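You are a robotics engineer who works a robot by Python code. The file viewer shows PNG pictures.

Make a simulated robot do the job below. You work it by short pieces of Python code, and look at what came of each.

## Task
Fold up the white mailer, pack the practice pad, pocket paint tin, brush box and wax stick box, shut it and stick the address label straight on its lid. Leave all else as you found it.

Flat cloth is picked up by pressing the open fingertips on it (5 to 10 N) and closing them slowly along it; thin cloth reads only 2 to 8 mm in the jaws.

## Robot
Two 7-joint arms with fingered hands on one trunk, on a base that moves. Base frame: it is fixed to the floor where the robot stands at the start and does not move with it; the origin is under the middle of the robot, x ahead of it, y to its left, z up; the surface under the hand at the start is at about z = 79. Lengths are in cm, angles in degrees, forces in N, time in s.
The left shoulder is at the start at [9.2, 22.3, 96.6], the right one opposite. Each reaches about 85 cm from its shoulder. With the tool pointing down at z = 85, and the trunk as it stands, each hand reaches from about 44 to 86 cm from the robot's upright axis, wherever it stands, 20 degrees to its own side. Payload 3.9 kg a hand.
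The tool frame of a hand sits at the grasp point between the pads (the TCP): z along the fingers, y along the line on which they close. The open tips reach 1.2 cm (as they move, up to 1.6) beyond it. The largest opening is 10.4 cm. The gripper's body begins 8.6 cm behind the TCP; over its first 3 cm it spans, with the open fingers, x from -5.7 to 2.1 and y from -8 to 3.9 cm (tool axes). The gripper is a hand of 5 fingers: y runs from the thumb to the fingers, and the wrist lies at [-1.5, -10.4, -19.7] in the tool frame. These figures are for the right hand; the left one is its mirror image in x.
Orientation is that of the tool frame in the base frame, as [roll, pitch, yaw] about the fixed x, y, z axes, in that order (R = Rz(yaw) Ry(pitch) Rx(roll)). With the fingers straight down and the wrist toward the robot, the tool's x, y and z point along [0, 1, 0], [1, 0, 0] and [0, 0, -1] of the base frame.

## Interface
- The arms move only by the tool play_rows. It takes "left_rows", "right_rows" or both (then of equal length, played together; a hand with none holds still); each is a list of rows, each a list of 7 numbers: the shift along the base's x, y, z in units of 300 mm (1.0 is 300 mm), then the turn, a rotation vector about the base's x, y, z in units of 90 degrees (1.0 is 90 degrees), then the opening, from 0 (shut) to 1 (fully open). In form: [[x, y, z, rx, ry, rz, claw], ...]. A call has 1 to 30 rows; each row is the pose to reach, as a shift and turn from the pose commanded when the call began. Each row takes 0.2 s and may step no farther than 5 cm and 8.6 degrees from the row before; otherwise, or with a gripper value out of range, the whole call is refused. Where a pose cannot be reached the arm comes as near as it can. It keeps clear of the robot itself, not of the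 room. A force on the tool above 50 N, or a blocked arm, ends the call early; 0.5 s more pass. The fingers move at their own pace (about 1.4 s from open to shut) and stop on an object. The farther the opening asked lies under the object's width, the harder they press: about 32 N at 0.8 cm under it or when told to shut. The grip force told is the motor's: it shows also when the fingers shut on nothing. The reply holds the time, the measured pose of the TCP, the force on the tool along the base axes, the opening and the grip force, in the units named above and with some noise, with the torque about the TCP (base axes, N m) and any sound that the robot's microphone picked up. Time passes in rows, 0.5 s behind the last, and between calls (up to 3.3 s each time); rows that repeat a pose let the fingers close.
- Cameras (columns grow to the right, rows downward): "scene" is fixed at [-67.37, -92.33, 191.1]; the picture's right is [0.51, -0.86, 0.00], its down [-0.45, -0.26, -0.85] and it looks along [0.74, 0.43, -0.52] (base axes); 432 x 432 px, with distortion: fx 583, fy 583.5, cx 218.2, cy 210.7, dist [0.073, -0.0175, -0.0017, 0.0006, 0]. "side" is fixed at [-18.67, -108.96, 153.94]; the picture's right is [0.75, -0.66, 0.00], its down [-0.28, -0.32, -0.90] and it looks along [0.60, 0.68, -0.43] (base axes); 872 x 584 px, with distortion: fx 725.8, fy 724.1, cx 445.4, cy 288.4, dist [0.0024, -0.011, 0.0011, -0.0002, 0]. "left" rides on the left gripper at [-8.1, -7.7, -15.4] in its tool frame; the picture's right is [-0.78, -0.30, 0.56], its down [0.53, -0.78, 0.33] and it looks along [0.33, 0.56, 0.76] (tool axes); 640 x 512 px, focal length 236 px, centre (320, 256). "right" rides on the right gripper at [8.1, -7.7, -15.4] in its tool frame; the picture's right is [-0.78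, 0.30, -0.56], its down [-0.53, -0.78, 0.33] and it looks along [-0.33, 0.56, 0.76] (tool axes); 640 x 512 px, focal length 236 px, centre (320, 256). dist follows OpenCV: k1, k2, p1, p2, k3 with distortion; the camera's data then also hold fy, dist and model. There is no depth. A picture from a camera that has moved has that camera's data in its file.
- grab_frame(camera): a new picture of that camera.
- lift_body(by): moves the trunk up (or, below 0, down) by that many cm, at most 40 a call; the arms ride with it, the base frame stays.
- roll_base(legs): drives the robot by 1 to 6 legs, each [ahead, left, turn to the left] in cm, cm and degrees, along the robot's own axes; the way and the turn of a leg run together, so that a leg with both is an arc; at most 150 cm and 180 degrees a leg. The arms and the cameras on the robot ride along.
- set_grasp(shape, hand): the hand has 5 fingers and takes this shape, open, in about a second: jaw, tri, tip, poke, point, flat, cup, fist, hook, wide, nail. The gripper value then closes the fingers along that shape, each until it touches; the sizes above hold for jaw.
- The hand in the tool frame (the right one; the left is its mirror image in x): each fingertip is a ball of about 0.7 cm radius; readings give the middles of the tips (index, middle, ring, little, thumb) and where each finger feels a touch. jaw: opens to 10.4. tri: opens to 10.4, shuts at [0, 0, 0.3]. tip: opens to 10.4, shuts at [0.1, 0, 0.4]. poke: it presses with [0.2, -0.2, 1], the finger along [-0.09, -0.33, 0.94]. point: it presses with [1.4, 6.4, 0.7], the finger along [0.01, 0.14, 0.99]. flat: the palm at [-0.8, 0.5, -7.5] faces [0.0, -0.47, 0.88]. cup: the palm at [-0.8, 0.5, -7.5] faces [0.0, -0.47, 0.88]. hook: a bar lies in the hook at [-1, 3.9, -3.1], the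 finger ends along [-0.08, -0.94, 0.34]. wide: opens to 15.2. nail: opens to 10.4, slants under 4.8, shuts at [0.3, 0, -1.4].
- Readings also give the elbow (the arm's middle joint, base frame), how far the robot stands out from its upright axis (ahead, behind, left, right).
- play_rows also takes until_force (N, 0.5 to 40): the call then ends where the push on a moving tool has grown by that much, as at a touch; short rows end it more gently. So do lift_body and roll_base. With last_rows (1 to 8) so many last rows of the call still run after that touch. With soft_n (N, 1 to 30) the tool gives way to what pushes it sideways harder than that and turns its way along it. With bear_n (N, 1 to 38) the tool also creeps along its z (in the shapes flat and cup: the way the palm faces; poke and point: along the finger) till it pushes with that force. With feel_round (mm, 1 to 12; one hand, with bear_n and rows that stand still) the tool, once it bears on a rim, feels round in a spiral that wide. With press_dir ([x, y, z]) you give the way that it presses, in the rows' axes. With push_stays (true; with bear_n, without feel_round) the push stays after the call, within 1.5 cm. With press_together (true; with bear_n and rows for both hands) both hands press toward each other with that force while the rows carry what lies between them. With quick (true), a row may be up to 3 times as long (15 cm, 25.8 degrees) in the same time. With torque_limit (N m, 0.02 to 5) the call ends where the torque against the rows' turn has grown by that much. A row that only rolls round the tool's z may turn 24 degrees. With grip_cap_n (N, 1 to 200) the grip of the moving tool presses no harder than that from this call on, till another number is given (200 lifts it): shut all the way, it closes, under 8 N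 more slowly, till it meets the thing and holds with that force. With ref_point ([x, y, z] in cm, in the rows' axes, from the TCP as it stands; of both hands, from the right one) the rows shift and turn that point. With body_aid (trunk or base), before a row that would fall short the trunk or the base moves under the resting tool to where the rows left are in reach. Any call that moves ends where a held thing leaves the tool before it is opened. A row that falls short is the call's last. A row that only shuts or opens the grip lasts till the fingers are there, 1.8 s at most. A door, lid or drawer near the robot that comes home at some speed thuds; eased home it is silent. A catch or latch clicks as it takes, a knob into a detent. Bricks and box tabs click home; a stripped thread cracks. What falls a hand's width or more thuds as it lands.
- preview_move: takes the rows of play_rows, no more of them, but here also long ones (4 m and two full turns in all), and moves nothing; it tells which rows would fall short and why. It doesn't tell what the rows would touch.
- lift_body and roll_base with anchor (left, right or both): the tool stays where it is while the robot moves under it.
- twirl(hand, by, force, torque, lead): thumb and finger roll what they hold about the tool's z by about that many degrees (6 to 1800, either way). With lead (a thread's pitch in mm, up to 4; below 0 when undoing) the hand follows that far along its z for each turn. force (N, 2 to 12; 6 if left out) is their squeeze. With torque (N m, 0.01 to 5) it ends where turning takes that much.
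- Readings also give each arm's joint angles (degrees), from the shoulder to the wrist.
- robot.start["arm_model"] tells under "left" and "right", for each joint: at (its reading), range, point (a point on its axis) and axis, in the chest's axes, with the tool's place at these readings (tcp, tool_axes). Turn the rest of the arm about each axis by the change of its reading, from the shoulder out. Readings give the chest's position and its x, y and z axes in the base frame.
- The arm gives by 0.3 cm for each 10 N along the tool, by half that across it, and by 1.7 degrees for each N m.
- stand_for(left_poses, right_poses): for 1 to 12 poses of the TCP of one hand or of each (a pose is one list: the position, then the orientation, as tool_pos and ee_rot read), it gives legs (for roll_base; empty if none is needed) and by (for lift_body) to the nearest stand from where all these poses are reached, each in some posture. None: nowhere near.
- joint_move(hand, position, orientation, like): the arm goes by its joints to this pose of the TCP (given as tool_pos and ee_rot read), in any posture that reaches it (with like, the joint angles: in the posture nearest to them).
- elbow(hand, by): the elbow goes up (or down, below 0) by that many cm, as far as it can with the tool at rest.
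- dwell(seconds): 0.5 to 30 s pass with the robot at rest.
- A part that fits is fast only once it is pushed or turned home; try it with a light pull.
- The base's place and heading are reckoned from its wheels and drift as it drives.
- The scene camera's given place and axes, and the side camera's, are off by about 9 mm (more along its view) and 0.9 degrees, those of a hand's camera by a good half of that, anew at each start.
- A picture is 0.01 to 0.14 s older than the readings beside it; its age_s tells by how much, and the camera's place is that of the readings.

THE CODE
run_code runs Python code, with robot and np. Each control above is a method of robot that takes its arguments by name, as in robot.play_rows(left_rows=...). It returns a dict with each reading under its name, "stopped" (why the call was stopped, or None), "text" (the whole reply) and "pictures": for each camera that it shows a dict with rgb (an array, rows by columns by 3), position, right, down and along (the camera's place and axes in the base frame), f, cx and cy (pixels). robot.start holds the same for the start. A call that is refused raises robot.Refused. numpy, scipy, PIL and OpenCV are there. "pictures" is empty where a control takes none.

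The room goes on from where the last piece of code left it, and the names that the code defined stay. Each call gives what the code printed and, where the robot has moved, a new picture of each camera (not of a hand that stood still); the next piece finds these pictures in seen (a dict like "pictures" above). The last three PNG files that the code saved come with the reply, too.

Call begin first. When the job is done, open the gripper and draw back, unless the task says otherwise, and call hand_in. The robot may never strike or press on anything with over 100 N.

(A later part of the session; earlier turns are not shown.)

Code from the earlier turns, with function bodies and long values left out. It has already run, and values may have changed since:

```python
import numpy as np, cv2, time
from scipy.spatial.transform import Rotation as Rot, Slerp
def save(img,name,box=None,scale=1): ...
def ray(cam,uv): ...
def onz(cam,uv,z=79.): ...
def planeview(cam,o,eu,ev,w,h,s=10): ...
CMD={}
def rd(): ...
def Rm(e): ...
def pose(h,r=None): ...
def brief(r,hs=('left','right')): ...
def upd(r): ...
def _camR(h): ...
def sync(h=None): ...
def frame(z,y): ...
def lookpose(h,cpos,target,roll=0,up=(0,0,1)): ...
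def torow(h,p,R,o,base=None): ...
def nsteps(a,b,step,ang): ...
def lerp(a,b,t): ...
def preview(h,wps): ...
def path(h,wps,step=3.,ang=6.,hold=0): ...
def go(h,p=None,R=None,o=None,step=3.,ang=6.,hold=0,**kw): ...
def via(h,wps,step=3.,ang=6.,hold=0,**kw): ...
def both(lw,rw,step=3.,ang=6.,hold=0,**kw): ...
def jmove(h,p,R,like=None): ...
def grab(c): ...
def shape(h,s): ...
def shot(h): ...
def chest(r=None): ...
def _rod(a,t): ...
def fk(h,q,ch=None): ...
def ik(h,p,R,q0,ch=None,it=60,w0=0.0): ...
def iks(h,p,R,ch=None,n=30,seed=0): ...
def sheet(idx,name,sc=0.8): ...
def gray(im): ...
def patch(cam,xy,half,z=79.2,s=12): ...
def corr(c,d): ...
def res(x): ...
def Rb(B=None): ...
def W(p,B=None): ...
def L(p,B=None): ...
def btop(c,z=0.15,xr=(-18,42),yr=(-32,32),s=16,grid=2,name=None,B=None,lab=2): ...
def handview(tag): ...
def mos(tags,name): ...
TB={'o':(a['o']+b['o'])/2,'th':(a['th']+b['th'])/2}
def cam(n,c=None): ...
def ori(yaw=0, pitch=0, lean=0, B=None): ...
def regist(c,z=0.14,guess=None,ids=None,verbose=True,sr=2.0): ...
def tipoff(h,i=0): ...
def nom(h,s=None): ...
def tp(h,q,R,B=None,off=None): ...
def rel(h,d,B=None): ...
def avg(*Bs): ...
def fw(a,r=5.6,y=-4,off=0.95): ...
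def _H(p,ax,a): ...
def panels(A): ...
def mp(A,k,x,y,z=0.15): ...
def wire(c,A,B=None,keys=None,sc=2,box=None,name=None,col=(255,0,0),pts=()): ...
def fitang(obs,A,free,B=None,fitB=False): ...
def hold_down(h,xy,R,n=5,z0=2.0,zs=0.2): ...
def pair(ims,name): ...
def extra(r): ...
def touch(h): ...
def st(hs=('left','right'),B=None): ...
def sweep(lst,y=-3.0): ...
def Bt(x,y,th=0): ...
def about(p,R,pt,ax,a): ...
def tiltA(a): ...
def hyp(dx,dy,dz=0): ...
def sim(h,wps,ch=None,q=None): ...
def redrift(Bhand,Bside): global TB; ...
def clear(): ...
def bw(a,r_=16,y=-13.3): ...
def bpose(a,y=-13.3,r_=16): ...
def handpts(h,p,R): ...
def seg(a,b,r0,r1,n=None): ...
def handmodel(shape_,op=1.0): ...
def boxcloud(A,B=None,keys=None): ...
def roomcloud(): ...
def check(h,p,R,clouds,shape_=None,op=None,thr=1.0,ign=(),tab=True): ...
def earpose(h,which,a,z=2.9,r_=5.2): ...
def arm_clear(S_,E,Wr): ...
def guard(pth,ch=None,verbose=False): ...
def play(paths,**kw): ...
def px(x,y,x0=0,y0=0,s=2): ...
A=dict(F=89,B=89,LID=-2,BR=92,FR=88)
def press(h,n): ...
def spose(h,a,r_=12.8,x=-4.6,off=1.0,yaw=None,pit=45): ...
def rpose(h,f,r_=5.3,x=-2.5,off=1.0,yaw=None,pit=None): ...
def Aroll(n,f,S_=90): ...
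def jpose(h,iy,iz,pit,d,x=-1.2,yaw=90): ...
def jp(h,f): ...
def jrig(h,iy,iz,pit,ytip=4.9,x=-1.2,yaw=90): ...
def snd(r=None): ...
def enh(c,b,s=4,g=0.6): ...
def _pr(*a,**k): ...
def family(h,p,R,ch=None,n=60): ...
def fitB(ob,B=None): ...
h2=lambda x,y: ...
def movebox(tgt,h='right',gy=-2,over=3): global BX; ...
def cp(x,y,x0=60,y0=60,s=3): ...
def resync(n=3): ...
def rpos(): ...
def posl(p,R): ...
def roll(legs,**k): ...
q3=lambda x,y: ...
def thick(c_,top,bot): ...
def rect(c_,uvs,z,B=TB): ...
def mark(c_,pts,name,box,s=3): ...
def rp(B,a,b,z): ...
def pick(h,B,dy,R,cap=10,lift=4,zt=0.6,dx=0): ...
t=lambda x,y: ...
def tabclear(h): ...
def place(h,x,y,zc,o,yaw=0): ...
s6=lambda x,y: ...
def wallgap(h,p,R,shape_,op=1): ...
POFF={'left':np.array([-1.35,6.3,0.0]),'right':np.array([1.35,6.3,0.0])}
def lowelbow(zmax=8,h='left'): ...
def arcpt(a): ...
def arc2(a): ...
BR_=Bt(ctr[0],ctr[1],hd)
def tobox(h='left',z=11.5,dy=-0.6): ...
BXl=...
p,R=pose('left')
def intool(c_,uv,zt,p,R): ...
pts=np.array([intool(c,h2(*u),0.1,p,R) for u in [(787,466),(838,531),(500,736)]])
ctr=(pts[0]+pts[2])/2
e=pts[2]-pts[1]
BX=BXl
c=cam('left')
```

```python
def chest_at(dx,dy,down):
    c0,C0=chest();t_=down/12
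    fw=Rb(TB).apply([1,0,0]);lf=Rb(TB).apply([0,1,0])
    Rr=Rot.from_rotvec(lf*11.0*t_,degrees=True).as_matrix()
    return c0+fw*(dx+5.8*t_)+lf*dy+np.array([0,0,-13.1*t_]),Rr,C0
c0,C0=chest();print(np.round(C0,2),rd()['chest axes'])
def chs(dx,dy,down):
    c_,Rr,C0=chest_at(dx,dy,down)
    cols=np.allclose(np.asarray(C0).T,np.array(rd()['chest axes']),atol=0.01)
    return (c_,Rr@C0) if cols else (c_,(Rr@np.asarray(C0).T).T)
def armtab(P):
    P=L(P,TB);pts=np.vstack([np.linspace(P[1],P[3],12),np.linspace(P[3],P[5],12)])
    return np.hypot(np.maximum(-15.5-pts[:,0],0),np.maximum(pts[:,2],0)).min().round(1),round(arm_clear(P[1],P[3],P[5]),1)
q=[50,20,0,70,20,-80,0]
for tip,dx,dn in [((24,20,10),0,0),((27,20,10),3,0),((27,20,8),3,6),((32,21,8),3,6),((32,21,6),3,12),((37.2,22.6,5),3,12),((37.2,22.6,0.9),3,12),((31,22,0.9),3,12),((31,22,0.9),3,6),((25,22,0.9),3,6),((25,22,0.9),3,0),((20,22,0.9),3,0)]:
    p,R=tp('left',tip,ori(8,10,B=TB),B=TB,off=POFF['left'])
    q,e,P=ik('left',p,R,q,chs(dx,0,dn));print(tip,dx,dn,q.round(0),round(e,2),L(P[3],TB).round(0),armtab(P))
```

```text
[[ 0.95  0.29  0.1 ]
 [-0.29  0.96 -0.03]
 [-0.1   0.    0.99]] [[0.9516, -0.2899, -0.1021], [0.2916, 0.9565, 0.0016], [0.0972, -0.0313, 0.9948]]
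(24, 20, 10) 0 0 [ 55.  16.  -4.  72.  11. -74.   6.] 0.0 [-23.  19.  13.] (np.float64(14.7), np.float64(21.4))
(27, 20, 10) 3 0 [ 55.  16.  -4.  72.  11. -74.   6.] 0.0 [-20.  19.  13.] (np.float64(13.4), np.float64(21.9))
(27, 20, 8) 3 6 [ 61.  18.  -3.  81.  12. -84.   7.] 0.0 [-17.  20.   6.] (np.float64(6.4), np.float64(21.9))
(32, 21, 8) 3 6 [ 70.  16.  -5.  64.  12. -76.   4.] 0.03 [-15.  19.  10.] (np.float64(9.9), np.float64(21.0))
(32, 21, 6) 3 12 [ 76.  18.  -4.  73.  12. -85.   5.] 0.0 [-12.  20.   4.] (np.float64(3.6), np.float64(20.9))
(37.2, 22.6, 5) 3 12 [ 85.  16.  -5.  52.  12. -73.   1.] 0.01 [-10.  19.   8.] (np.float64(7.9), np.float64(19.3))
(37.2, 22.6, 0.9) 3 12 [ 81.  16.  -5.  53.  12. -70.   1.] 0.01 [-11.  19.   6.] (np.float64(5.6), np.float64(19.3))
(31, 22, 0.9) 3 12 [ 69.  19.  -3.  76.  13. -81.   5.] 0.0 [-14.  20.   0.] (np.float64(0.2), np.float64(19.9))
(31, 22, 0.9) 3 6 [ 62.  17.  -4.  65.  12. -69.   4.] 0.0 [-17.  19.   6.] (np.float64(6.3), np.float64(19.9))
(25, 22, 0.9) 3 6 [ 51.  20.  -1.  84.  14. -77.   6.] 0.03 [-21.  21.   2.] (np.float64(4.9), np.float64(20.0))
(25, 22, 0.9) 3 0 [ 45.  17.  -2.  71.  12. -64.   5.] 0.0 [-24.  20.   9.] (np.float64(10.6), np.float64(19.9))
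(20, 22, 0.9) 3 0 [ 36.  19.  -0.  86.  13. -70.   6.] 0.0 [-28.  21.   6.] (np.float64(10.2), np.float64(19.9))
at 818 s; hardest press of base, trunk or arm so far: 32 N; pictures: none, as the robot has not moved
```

```python
go('left',W([-1.5,4,12.5],BX),ori(0,16),step=2);lowelbow(6)
go('left',W([-1.5,13,12],BX),ori(0,16),step=2);lowelbow(4)
go('left',W([0,14,10],TB),ori(10,14,B=TB),step=2);lowelbow(5)
shape('left','point')
via('left',[tp('left',[18,20,10],ori(8,12,B=TB),B=TB,off=POFF['left'])],step=2);st(['left'],TB);clear();tabclear('left')
roll([[-12,0,0]])
go('right',W([-13,-46,17],TB),ori(0,25,B=TB),step=2)
r=robot.lift_body(by=-9,anchor='both');upd(r);extra(r);sync();print(r['stopped'],r['trunk travel left (down, up)'],L(r['chest position'],TB))
st(['left','right'],TB);clear();tabclear('left');print(rd()['stands out'])
p,R=tp('left',[37.2-15.5,22.6,5],ori(8,10,B=TB),B=TB,off=POFF['left'])
sim('left',[(p,R),(p-[0,0,4.1],R)])
```

```text
left tcp [11.6  20.52  8.71] idx [17.84 20.05 10.05] thb [14.25 19.19 12.02] F [ 0.5 -0.4 -0.1] w 9.6 g 0.1 elb [-28.  23.   9.] q [ 44  24  -7  92  16 -80  13] 
left arm axis to handle 18.6 to door 21.5
left arm axis to table 14.6
rolled None (array([-63.77, -12.49]), np.float64(0.023039884625049467))
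None [-13.4, 25.7] [-59.94 -12.44  22.23]
left tcp [-0.12 20.45  8.81] idx [ 6.11 19.98 10.17] thb [ 2.51 19.12 12.13] F [0.1 0.2 0.6] w 9.6 g 0.0 elb [-34.  24.   2.] q [ 60  26  -5 102  20 -97  14] 
right tcp [-12.77 -45.99  17.1 ] idx [ -9.6  -45.36  18.12] thb [-15.71 -45.95  15.48] F [-0.3  0.2  0.2] w 5.2 g 0.1 elb [-52. -67.  22.] q [ 98  86 -63 131  57 -64  52] 
left arm axis to handle 17.7 to door 20.3
left arm axis to table 15.6
[70.8, 43.7, 43.3, 61.8]
  left [ 81.  18. -12.  47.  17. -67.   4.] err 0.02 elb [-27.  20.  11.] wr [ 2. 23. 22.]
  left [ 77.  18. -12.  47.  17. -62.   4.] err 0.01 elb [-27.  20.   9.] wr [ 2. 23. 17.]
at 833 s; hardest press of base, trunk or arm so far: 32 N; pictures: scene, right, left, side
```

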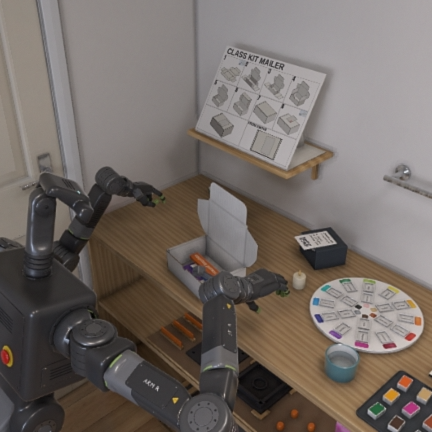

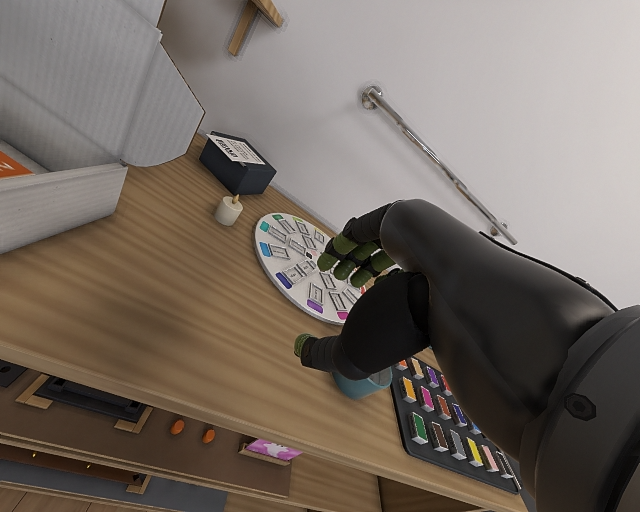

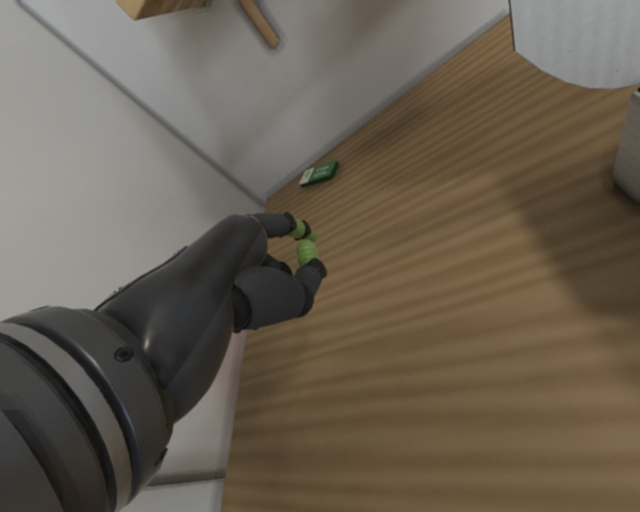

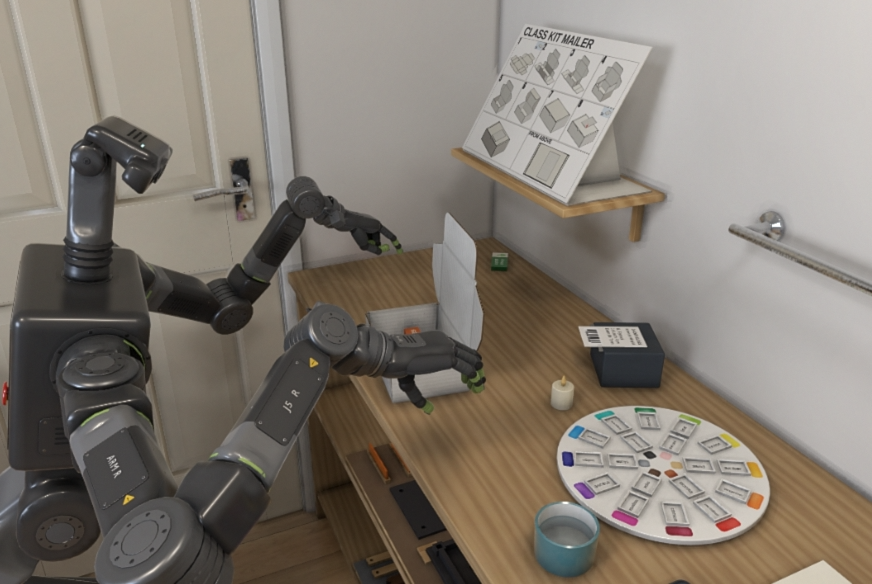

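```python
R=ori(8,10,B=TB)
via('left',[tp('left',[23.2,22.6,5],R,B=TB,off=POFF['left'])],step=1.5);st(['left'],TB)
z=L(rd()['left_elbow'],TB)[2]
r=robot.elbow(hand='left',by=17-z);upd(r);extra(r);st(['left'],TB);clear();tabclear('left')
e=L(rd()['left_elbow'],TB)
if e[2]>14.5 and e[1]<29:
    roll([[14,0,0]]);st(['left','right'],TB);clear();tabclear('left')
c8=cam('left');mark(c8,[rp(Bt(34.4,24.25,-30),4,9.1,1.2)],'l.png',(200,150,500,450))
```

```text
left tcp [16.73 23.03  3.97] idx [23.01 22.55  5.08] thb [19.49 21.71  7.18] F [-0.  -0.9  0.8] w 9.6 g 0.1 elb [-26.  20.  13.] q [ 84  17 -12  42  16 -64   2] 
left tcp [16.82 23.07  3.87] idx [23.1  22.59  4.99] thb [19.59 21.74  7.08] F [ 0.1  0.1 -0.2] w 9.6 g 0.1 elb [-27.  24.  16.] q [ 91  28 -52  41  46 -56  16] 
left arm axis to handle 15.6 to door 20.5
left arm axis to table 18.3
rolled None (array([-49.54, -12.4 ]), np.float64(0.023039884625049467))
left tcp [30.83 22.88  3.79] idx [37.11 22.39  4.91] thb [33.59 21.55  7.01] F [-0.1 -0.2 -0.4] w 9.6 g 0.1 elb [-13.  24.  16.] q [ 91  28 -52  42  46 -56  16] 
right tcp [  0.93 -45.94  16.88] idx [  4.1  -45.32  17.89] thb [ -2.02 -45.88  15.28] F [-0.6  1.  -0.4] w 5.2 g 0.1 elb [-38. -67.  22.] q [ 98  86 -64 131  57 -63  52] 
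left arm axis to handle 18.4 to door 20.5
left arm axis to table 16.5
at 839 s; hardest press of base, trunk or arm so far: 32 N; pictures: scene, right, left, side, l.png
```

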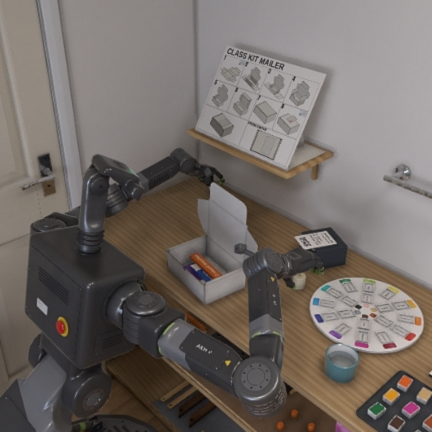

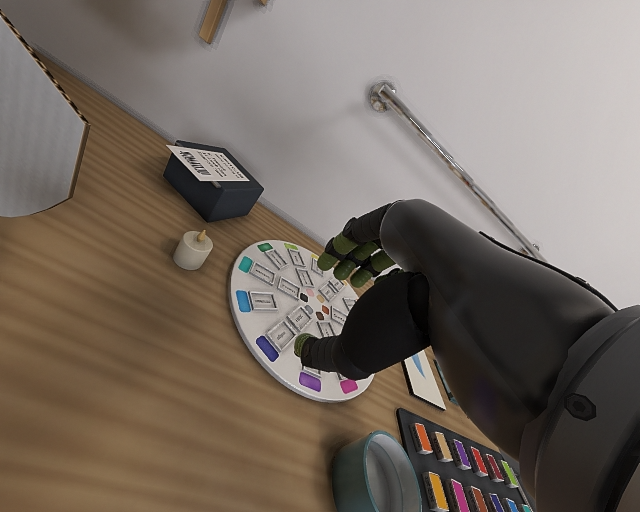

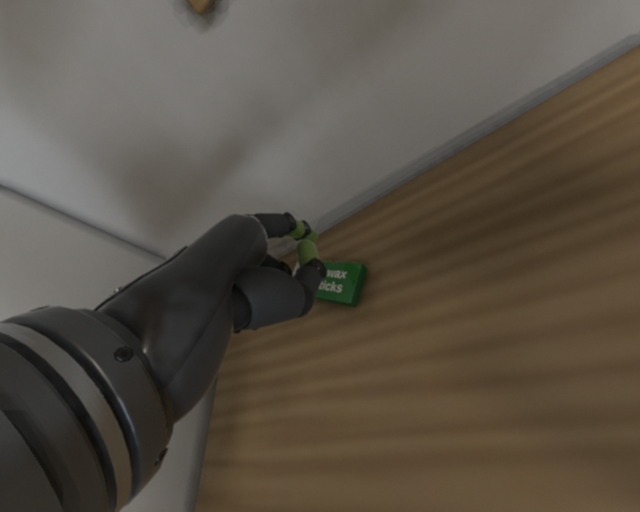

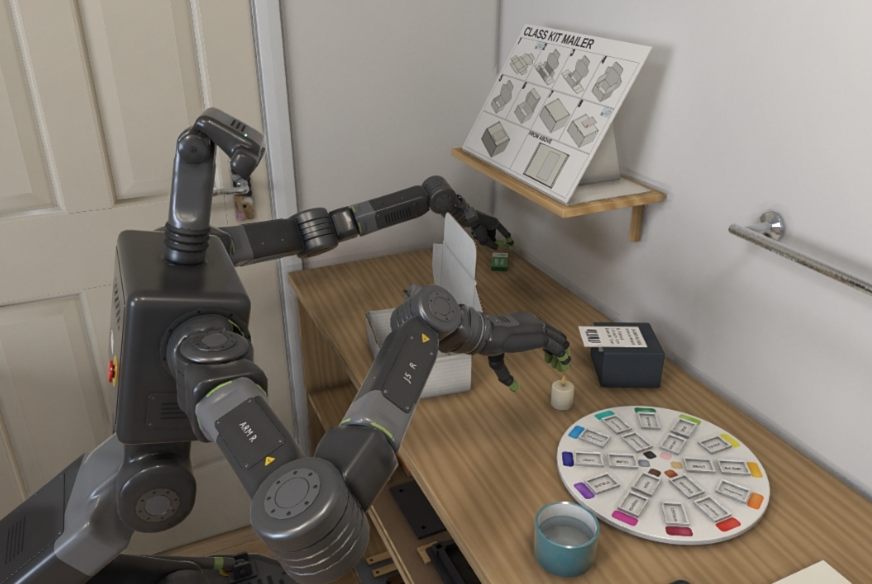

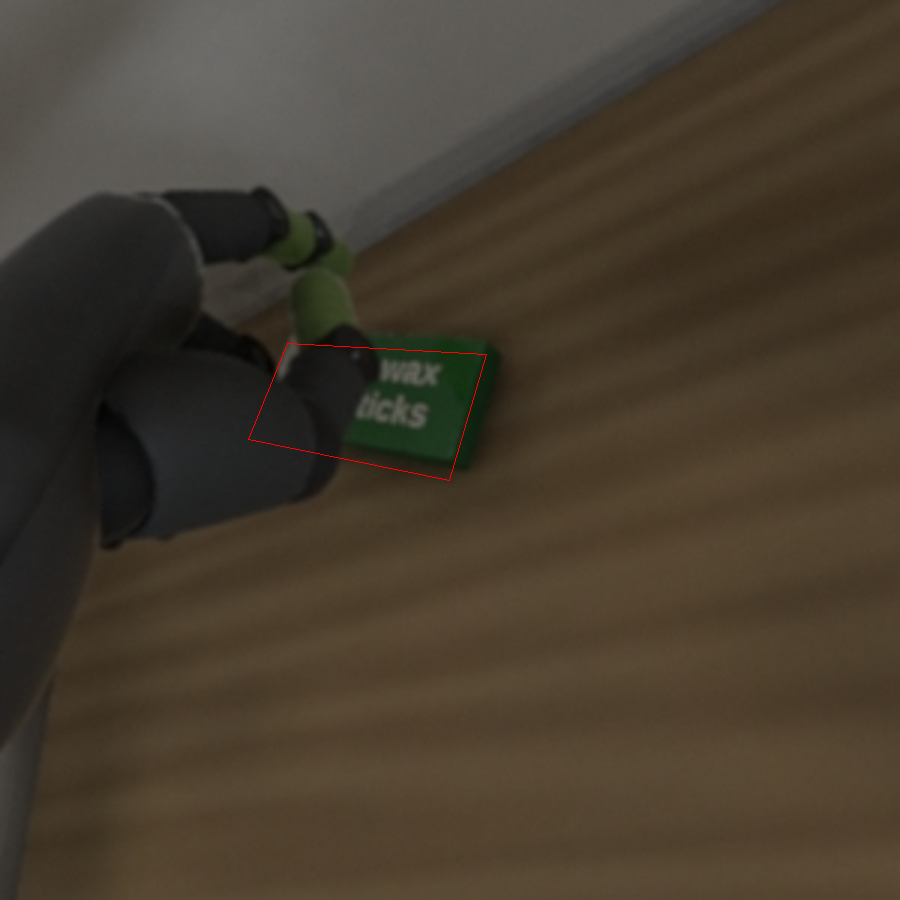

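```python
print([L(onz(c8,t(*u),80.2),TB)[:2] for u in [(452,460),(489,342),(375,336)]])
w=tp('left',[38.7,23.8,3],R,B=TB,off=POFF['left']);sim('left',[w])
via('left',[w],step=0.7)
via('left',[tp('left',[38.7,23.8,1.0],R,B=TB,off=POFF['left'])],step=0.2,until_force=1.5)
st(['left'],TB);tabclear('left')
if not rd()['stopped']:
    roll([[-7,0,0]]);st(['left'],TB)
c9=cam('left');save(c9['rgb'],'l.png',(200,150,500,450),3)
```

```text
[array([30.97, 21.1 ]), array([34.23, 19.13]), array([36.63, 23.17])]
  left [ 94.  22. -51.  24.  49. -49.   7.] err 0.02 elb [-12.  21.  18.] wr [19. 24. 20.]
left tcp [32.26 24.12 -0.01] idx [38.55 23.67  1.1 ] thb [35.04 22.8   3.2 ] F [-0.4 -0.5  0.2] w 9.6 g 0.1 elb [-12.  21.  16.] q [ 92  23 -50  27  47 -48   9] 
left arm axis to table 16.6
rolled None (array([-56.78, -12.32]), np.float64(-0.07696011537495195))
left tcp [25.36 24.   -0.01] idx [31.65 23.55  1.1 ] thb [28.14 22.68  3.2 ] F [ 0.6 -0.1  0.6] w 9.6 g 0.0 elb [-19.  21.  17.] q [ 92  23 -50  27  47 -48   9]
at 849 s; hardest press of base, trunk or arm so far: 32 N; pictures: scene, right, left, side, l.png
```

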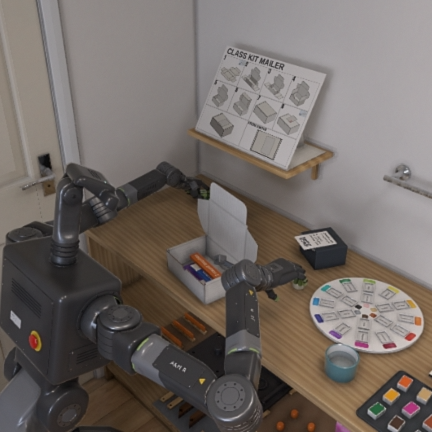

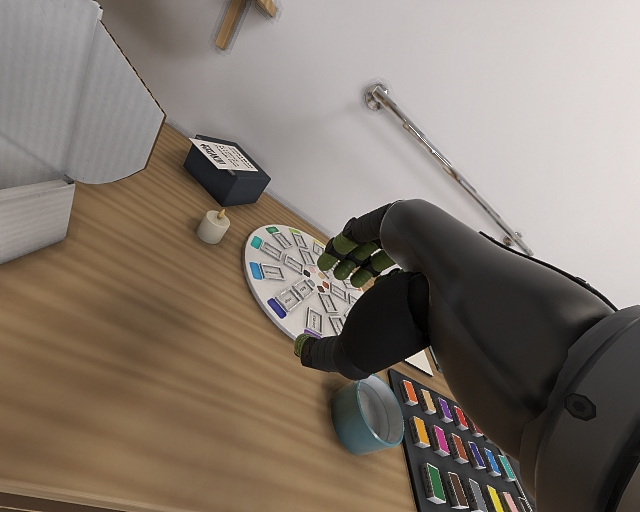

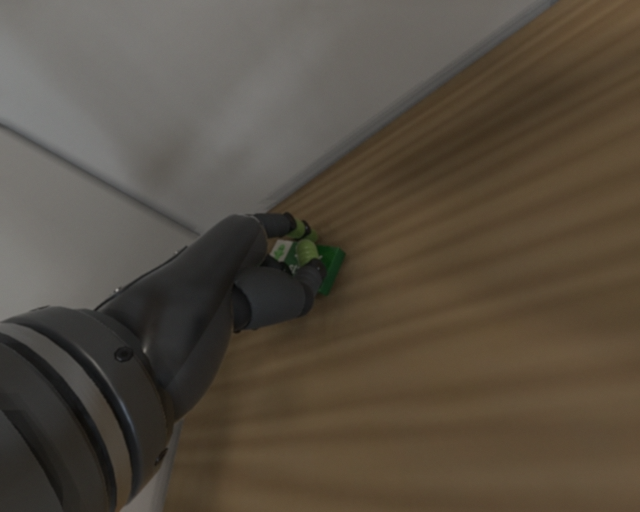

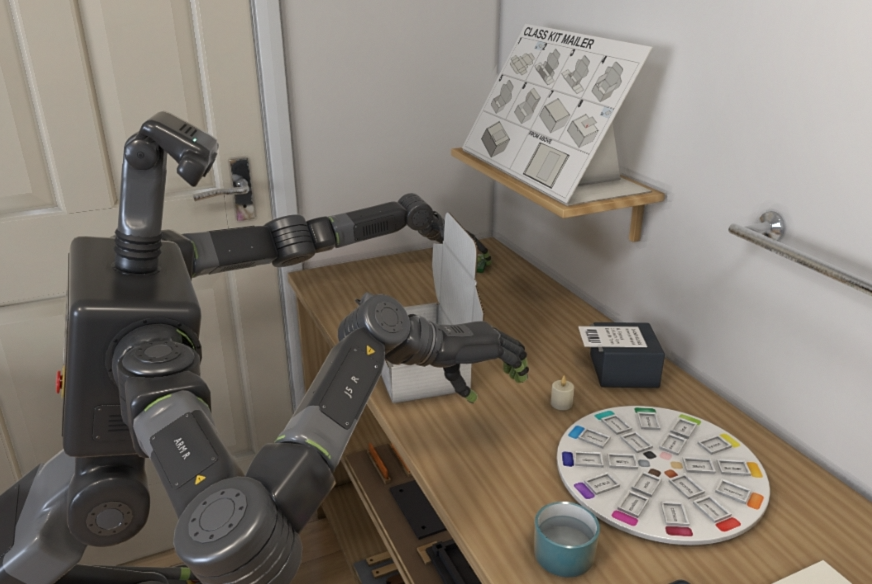

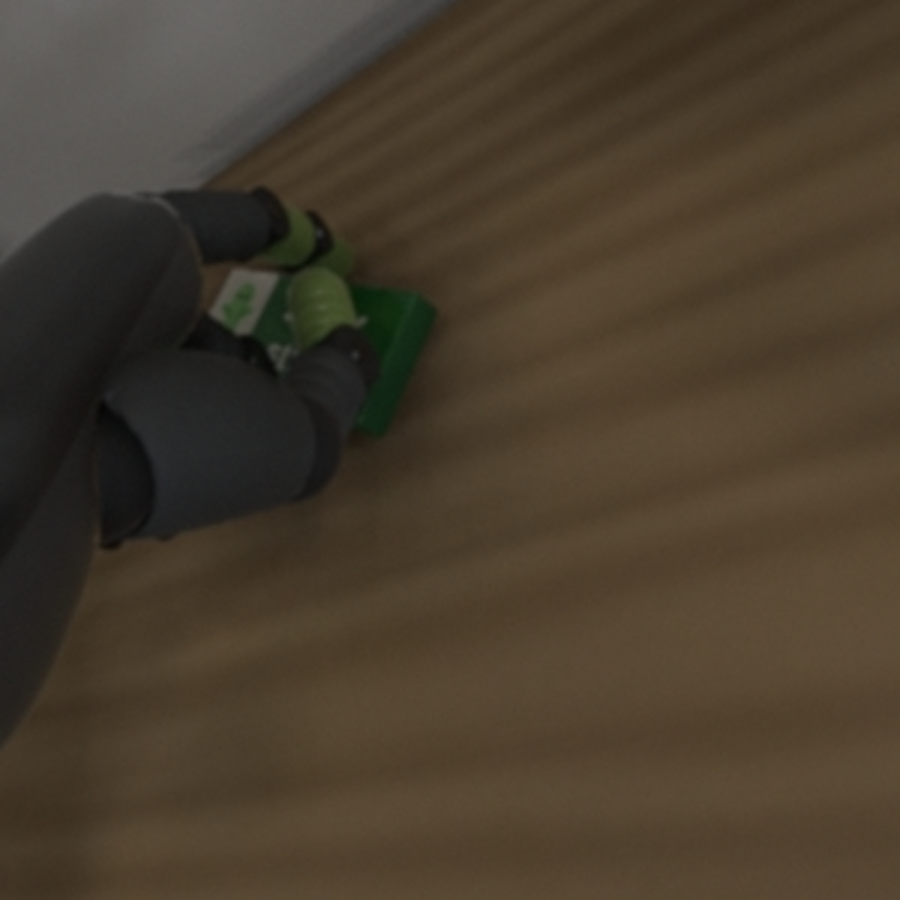

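```python
print([L(onz(c9,t(*u),80.2),TB)[:2] for u in [(360,422),(418,294),(233,270)]])
p,R=CMD['left']
go('left',p+Rb(TB).apply([-2.0,1.6,0]),R,step=0.3)
roll([[-5,0,0]]);st(['left'],TB);clear()
c9=cam('left');save(c9['rgb'],'l.png',(200,150,500,450),3)
```

```text
[array([25.31, 22.85]), array([28.33, 20.6 ]), array([33.63, 27.72])]
rolled None (array([-62.17, -12.65]), np.float64(-0.47696011537495053))
left tcp [18.26 25.71  0.04] idx [24.55 25.26  1.15] thb [21.04 24.4   3.25] F [-0.1 -0.1  0.2] w 9.6 g 0.0 elb [-26.  25.  15.] q [ 87  30 -50  40  47 -52  13] 
left arm axis to handle 15.7 to door 19.2
at 853 s; hardest press of base, trunk or arm so far: 32 N; pictures: scene, right, left, side, l.png
```

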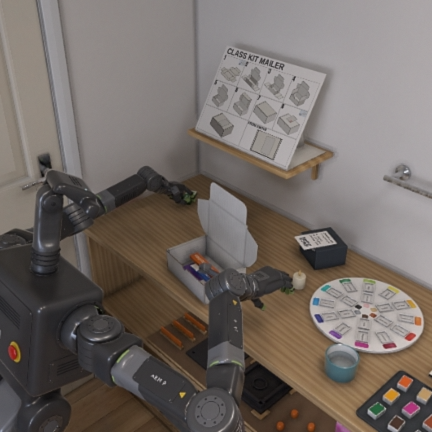

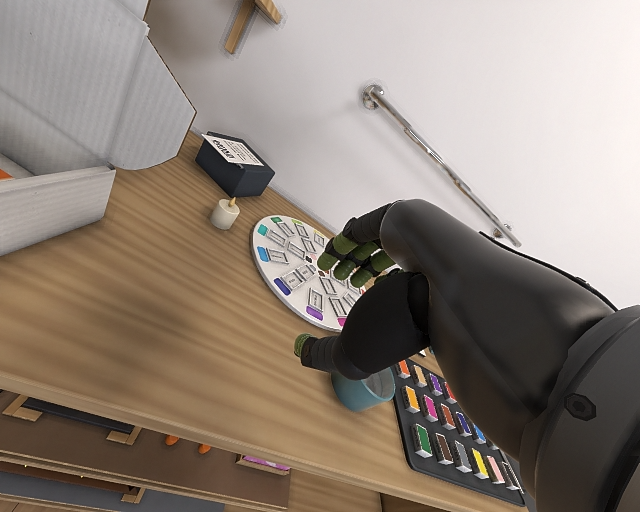

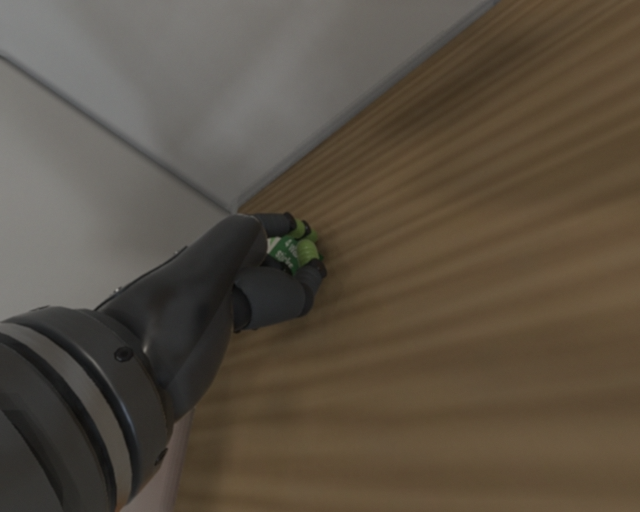

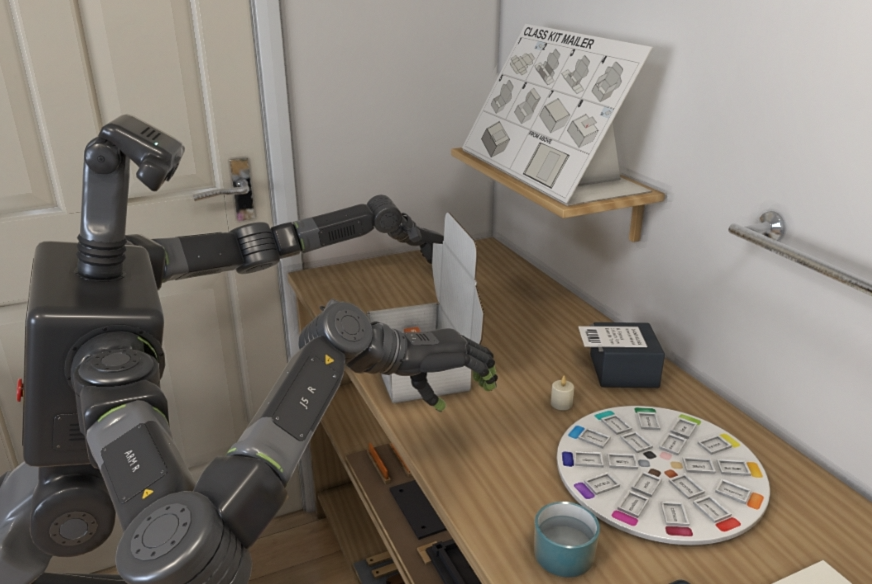

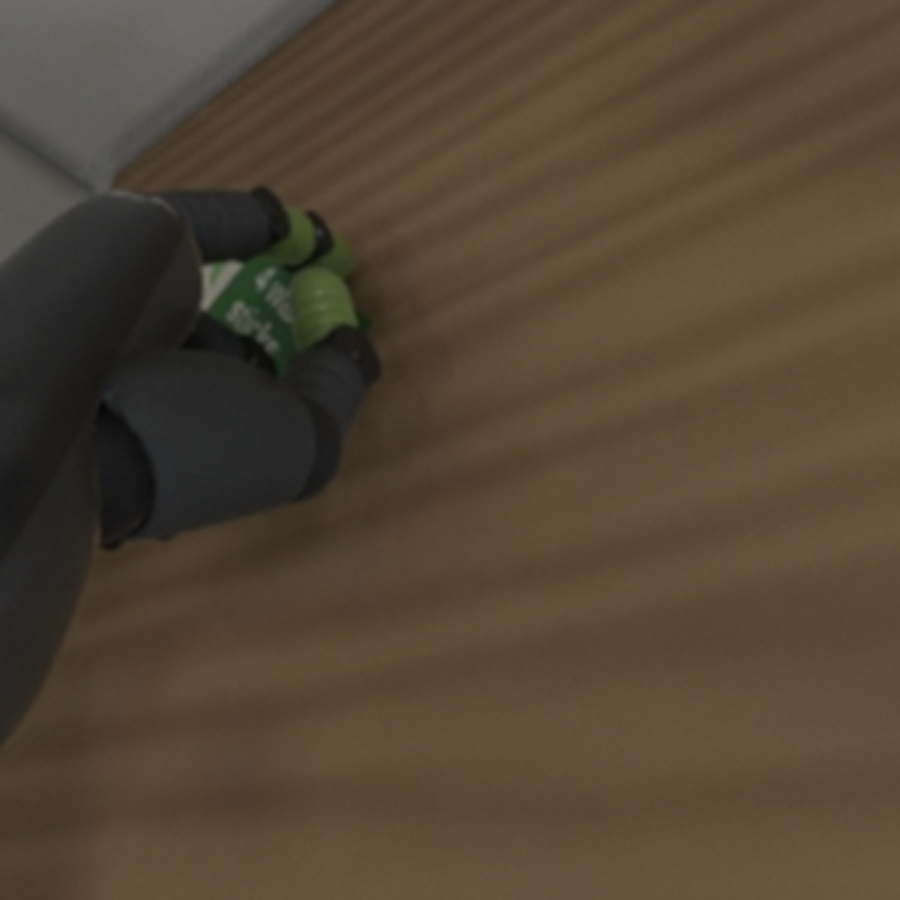

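```python
p,R=CMD['left']
go('left',p+Rb(TB).apply([0.3,-0.6,0.2]),R,step=0.3)
go('left',p+Rb(TB).apply([0,-0.6,4]),R,step=0.8)
go('left',p+Rb(TB).apply([0,2.5,7]),R,step=1,hold=1);st(['left'],TB);clear()
c9=cam('left');save(c9['rgb'],'l.png',(200,150,500,450),3)
```

```text
left tcp [18.35 28.18  7.05] idx [24.64 27.73  8.15] thb [21.13 26.87 10.26] F [-0.2  0.1  0.4] w 9.6 g 0.1 elb [-25.  25.  18.] q [ 95  30 -48  35  49 -58   6] 
left arm axis to handle 13.7 to door 16.7
at 857 s; hardest press of base, trunk or arm so far: 32 N; pictures: scene, left, side, l.png
```

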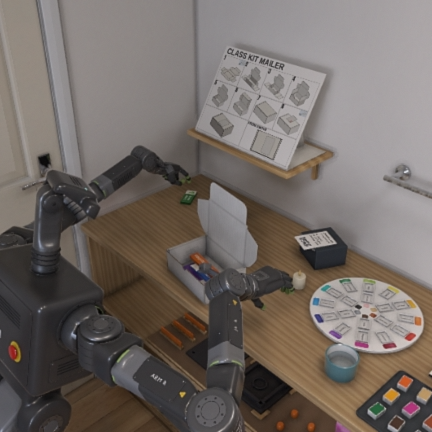

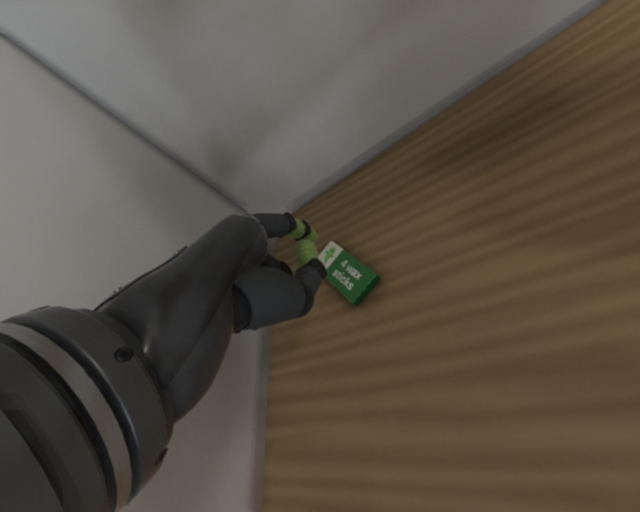

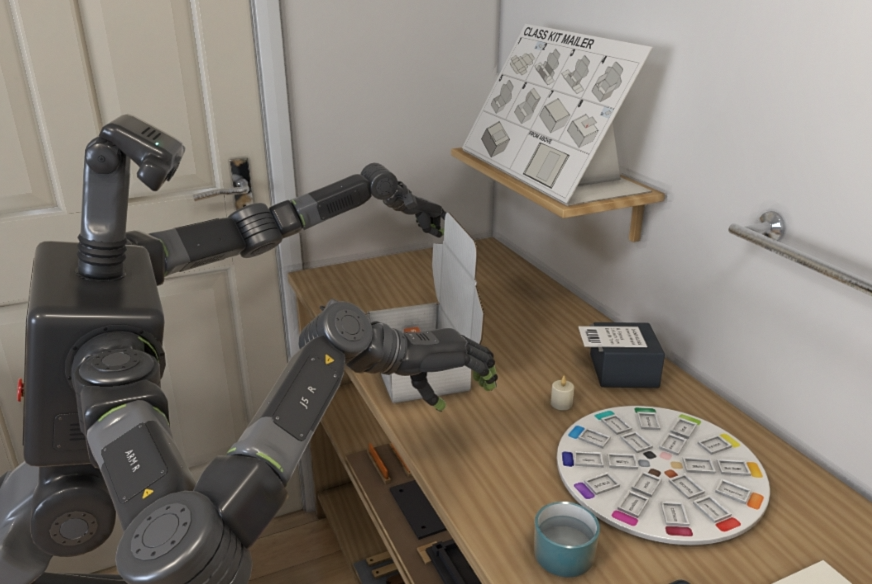

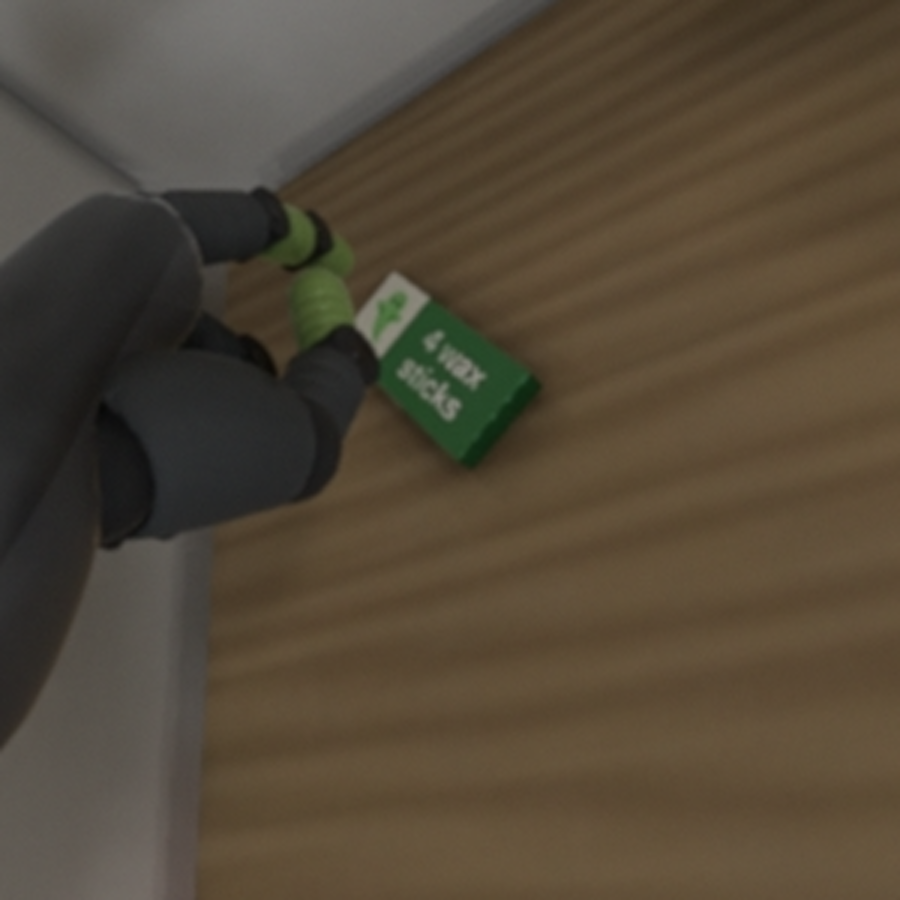

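```python
a,b,c_=[L(onz(c9,t(*u),80.2),TB) for u in [(459,459),(529,373),(394,271)]]
ctr=(a+c_)/2;e=c_-b;hd=np.degrees(np.arctan2(e[1],e[0]))-90
print(a,b,c_,ctr,np.linalg.norm(e),np.linalg.norm(a-b),hd)
```

```text
[20.05 27.68  1.2 ] [22.1  24.51  1.2 ] [29.66 29.09  1.2 ] [24.86 28.38  1.2 ] 8.839769394625417 3.770923134033832 -58.809609438099415
at 857 s; hardest press of base, trunk or arm so far: 32 N; pictures: none, as the robot has not moved
```

```python
R=ori(12,10,B=TB)
via('left',[tp('left',[23.3,26.8,4.5],R,B=TB,off=POFF['left'])],step=1)
roll([[6,0,0]])
via('left',[tp('left',[29.3,26.9,3],R,B=TB,off=POFF['left'])],step=0.7)
via('left',[tp('left',[29.3,26.9,1.0],R,B=TB,off=POFF['left'])],step=0.2,until_force=1.5);st(['left'],TB)
if not rd()['stopped']:
    P0=np.array([22.8,27.1]);v0=np.array([29.0,27.4])-P0
    pts=[P0+np.array([[np.cos(a),-np.sin(a)],[np.sin(a),np.cos(a)]])@v0 for a in np.radians(range(0,46,9))]
    pts.append(pts[-1]+[-2.5,0.4])
    via('left',[tp('left',[*u,1.0],R,B=TB,off=POFF['left']) for u in pts],step=0.35);st(['left'],TB);clear();tabclear('left')
    p,R=CMD['left']
    go('left',p+Rb(TB).apply([0.6,0,0.2]),R,step=0.3)
    go('left',p+Rb(TB).apply([0.6,0,4]),R,step=0.8)
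    go('left',p+Rb(TB).apply([1,0,7]),R,step=1,hold=1);st(['left'],TB);clear()
c9=cam('left');save(c9['rgb'],'l.png',(200,150,500,450),3)
```

```text
rolled None (array([-56.05, -12.35]), np.float64(-0.47696011537495053))
left tcp [23.12 26.99 -0.19] idx [29.42 26.99  0.94] thb [25.97 25.87  3.03] F [-0.8  0.4 -0.5] w 9.6 g 0.1 elb [-21.  27.  13.] q [ 84  33 -48  47  42 -55  21] 
Traceback (most recent call last):
  File "code154", line 10, in <module>
    via('left',[tp('left',[*u,1.0],R,B=TB,off=POFF['left']) for u in pts],step=0.35);st(['left'],TB);clear();tabclear('left')
    ~~~^^^^^^^^^^^^^^^^^^^^^^^^^^^^^^^^^^^^^^^^^^^^^^^^^^^^^^^^^^^^^^^^^^^^^^^^^^^^^
  File "code62", line 22, in play
    if w[0]<GUARD['min']: raise RuntimeError('left arm could come within %.1f of door/handle at row %d'%w)
                          ^^^^^^^^^^^^^^^^^^^^^^^^^^^^^^^^^^^^^^^^^^^^^^^^^^^^^^^^^^^^^^^^^^^^^^^^^^^^^^^^
RuntimeError: left arm could come within 7.0 of door/handle at row 24
at 863 s; hardest press of base, trunk or arm so far: 32 N; pictures: scene, right, left, side
```

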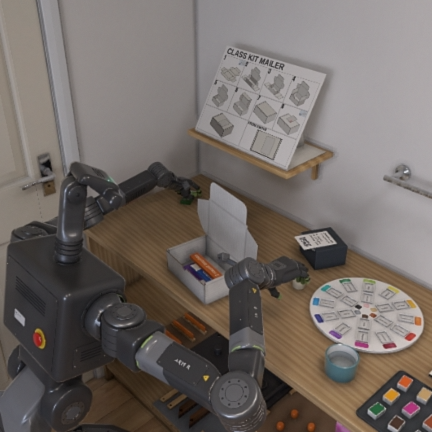

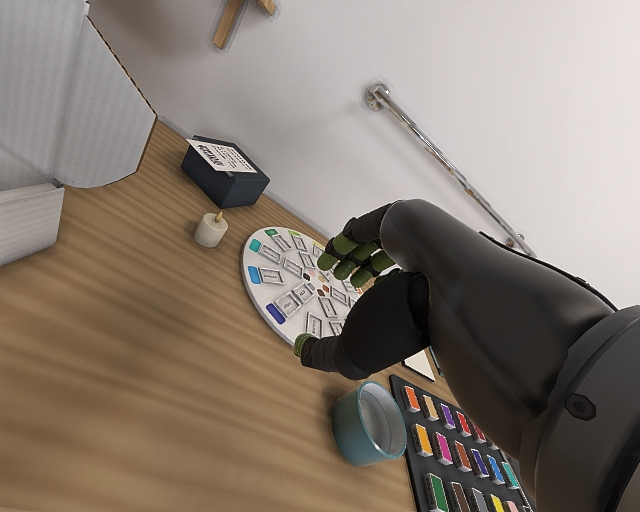

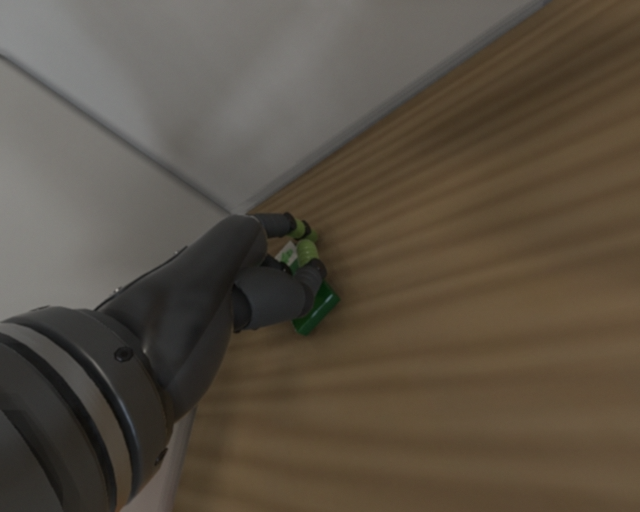

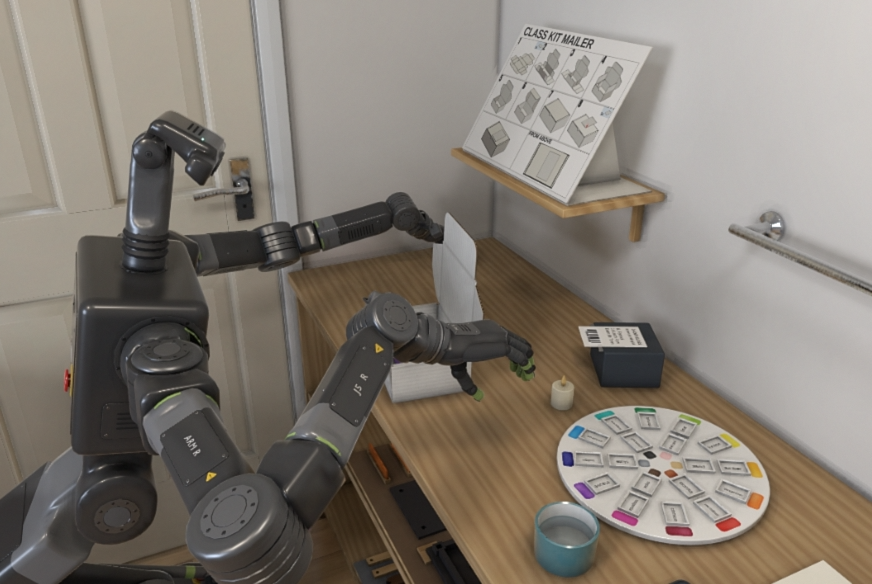

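```python
R=ori(12,10,B=TB)
via('left',[tp('left',[*u,1.0],R,B=TB,off=POFF['left']) for u in [(29.0,27.6),(28.8,29.0),(28.3,30.3)]],step=0.35);st(['left'],TB);clear()
roll([[-1.5,0,0]])
p,R=CMD['left'];go('left',p+Rb(TB).apply([0,1.6,0]),R,step=0.3);clear()
roll([[-3,0,0]]);st(['left'],TB);clear()
p,R=CMD['left']
go('left',p+Rb(TB).apply([0.6,0,0.2]),R,step=0.3)
go('left',p+Rb(TB).apply([0.6,0,4]),R,step=0.8)
go('left',p+Rb(TB).apply([0.6,-2,7]),R,step=1,hold=1);st(['left'],TB);clear()
c9=cam('left');save(c9['rgb'],'l.png',(200,150,500,450),3)
```

```text
left tcp [22.14 30.46 -0.28] idx [28.43 30.47  0.86] thb [24.99 29.35  2.95] F [-0.5 -0.3  0.3] w 9.6 g 0.0 elb [-22.  28.  13.] q [ 84  36 -47  46  44 -54  17] 
left arm axis to handle 14.1 to door 15.5
rolled None (array([-57.34, -12.17]), np.float64(-0.576960115374952))
left arm axis to handle 13.5 to door 13.9
rolled None (array([-60.28, -12.48]), np.float64(-0.27696011537495124))
left tcp [17.52 32.06 -0.17] idx [23.82 32.07  0.96] thb [20.37 30.95  3.05] F [-0.5 -0.4  0.7] w 9.6 g 0.1 elb [-27.  28.  14.] q [ 84  36 -46  44  46 -53  13] 
left arm axis to handle 13.1 to door 13.9
left tcp [18.02 29.93  6.68] idx [24.31 29.94  7.82] thb [20.86 28.82  9.9 ] F [ 0.4 -1.1  0.5] w 9.6 g 0.1 elb [-25.  27.  17.] q [ 91  35 -46  45  44 -61  14] 
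left arm axis to handle 12.1 to door 16.1
at 875 s; hardest press of base, trunk or arm so far: 32 N; pictures: scene, right, left, side, l.png
```

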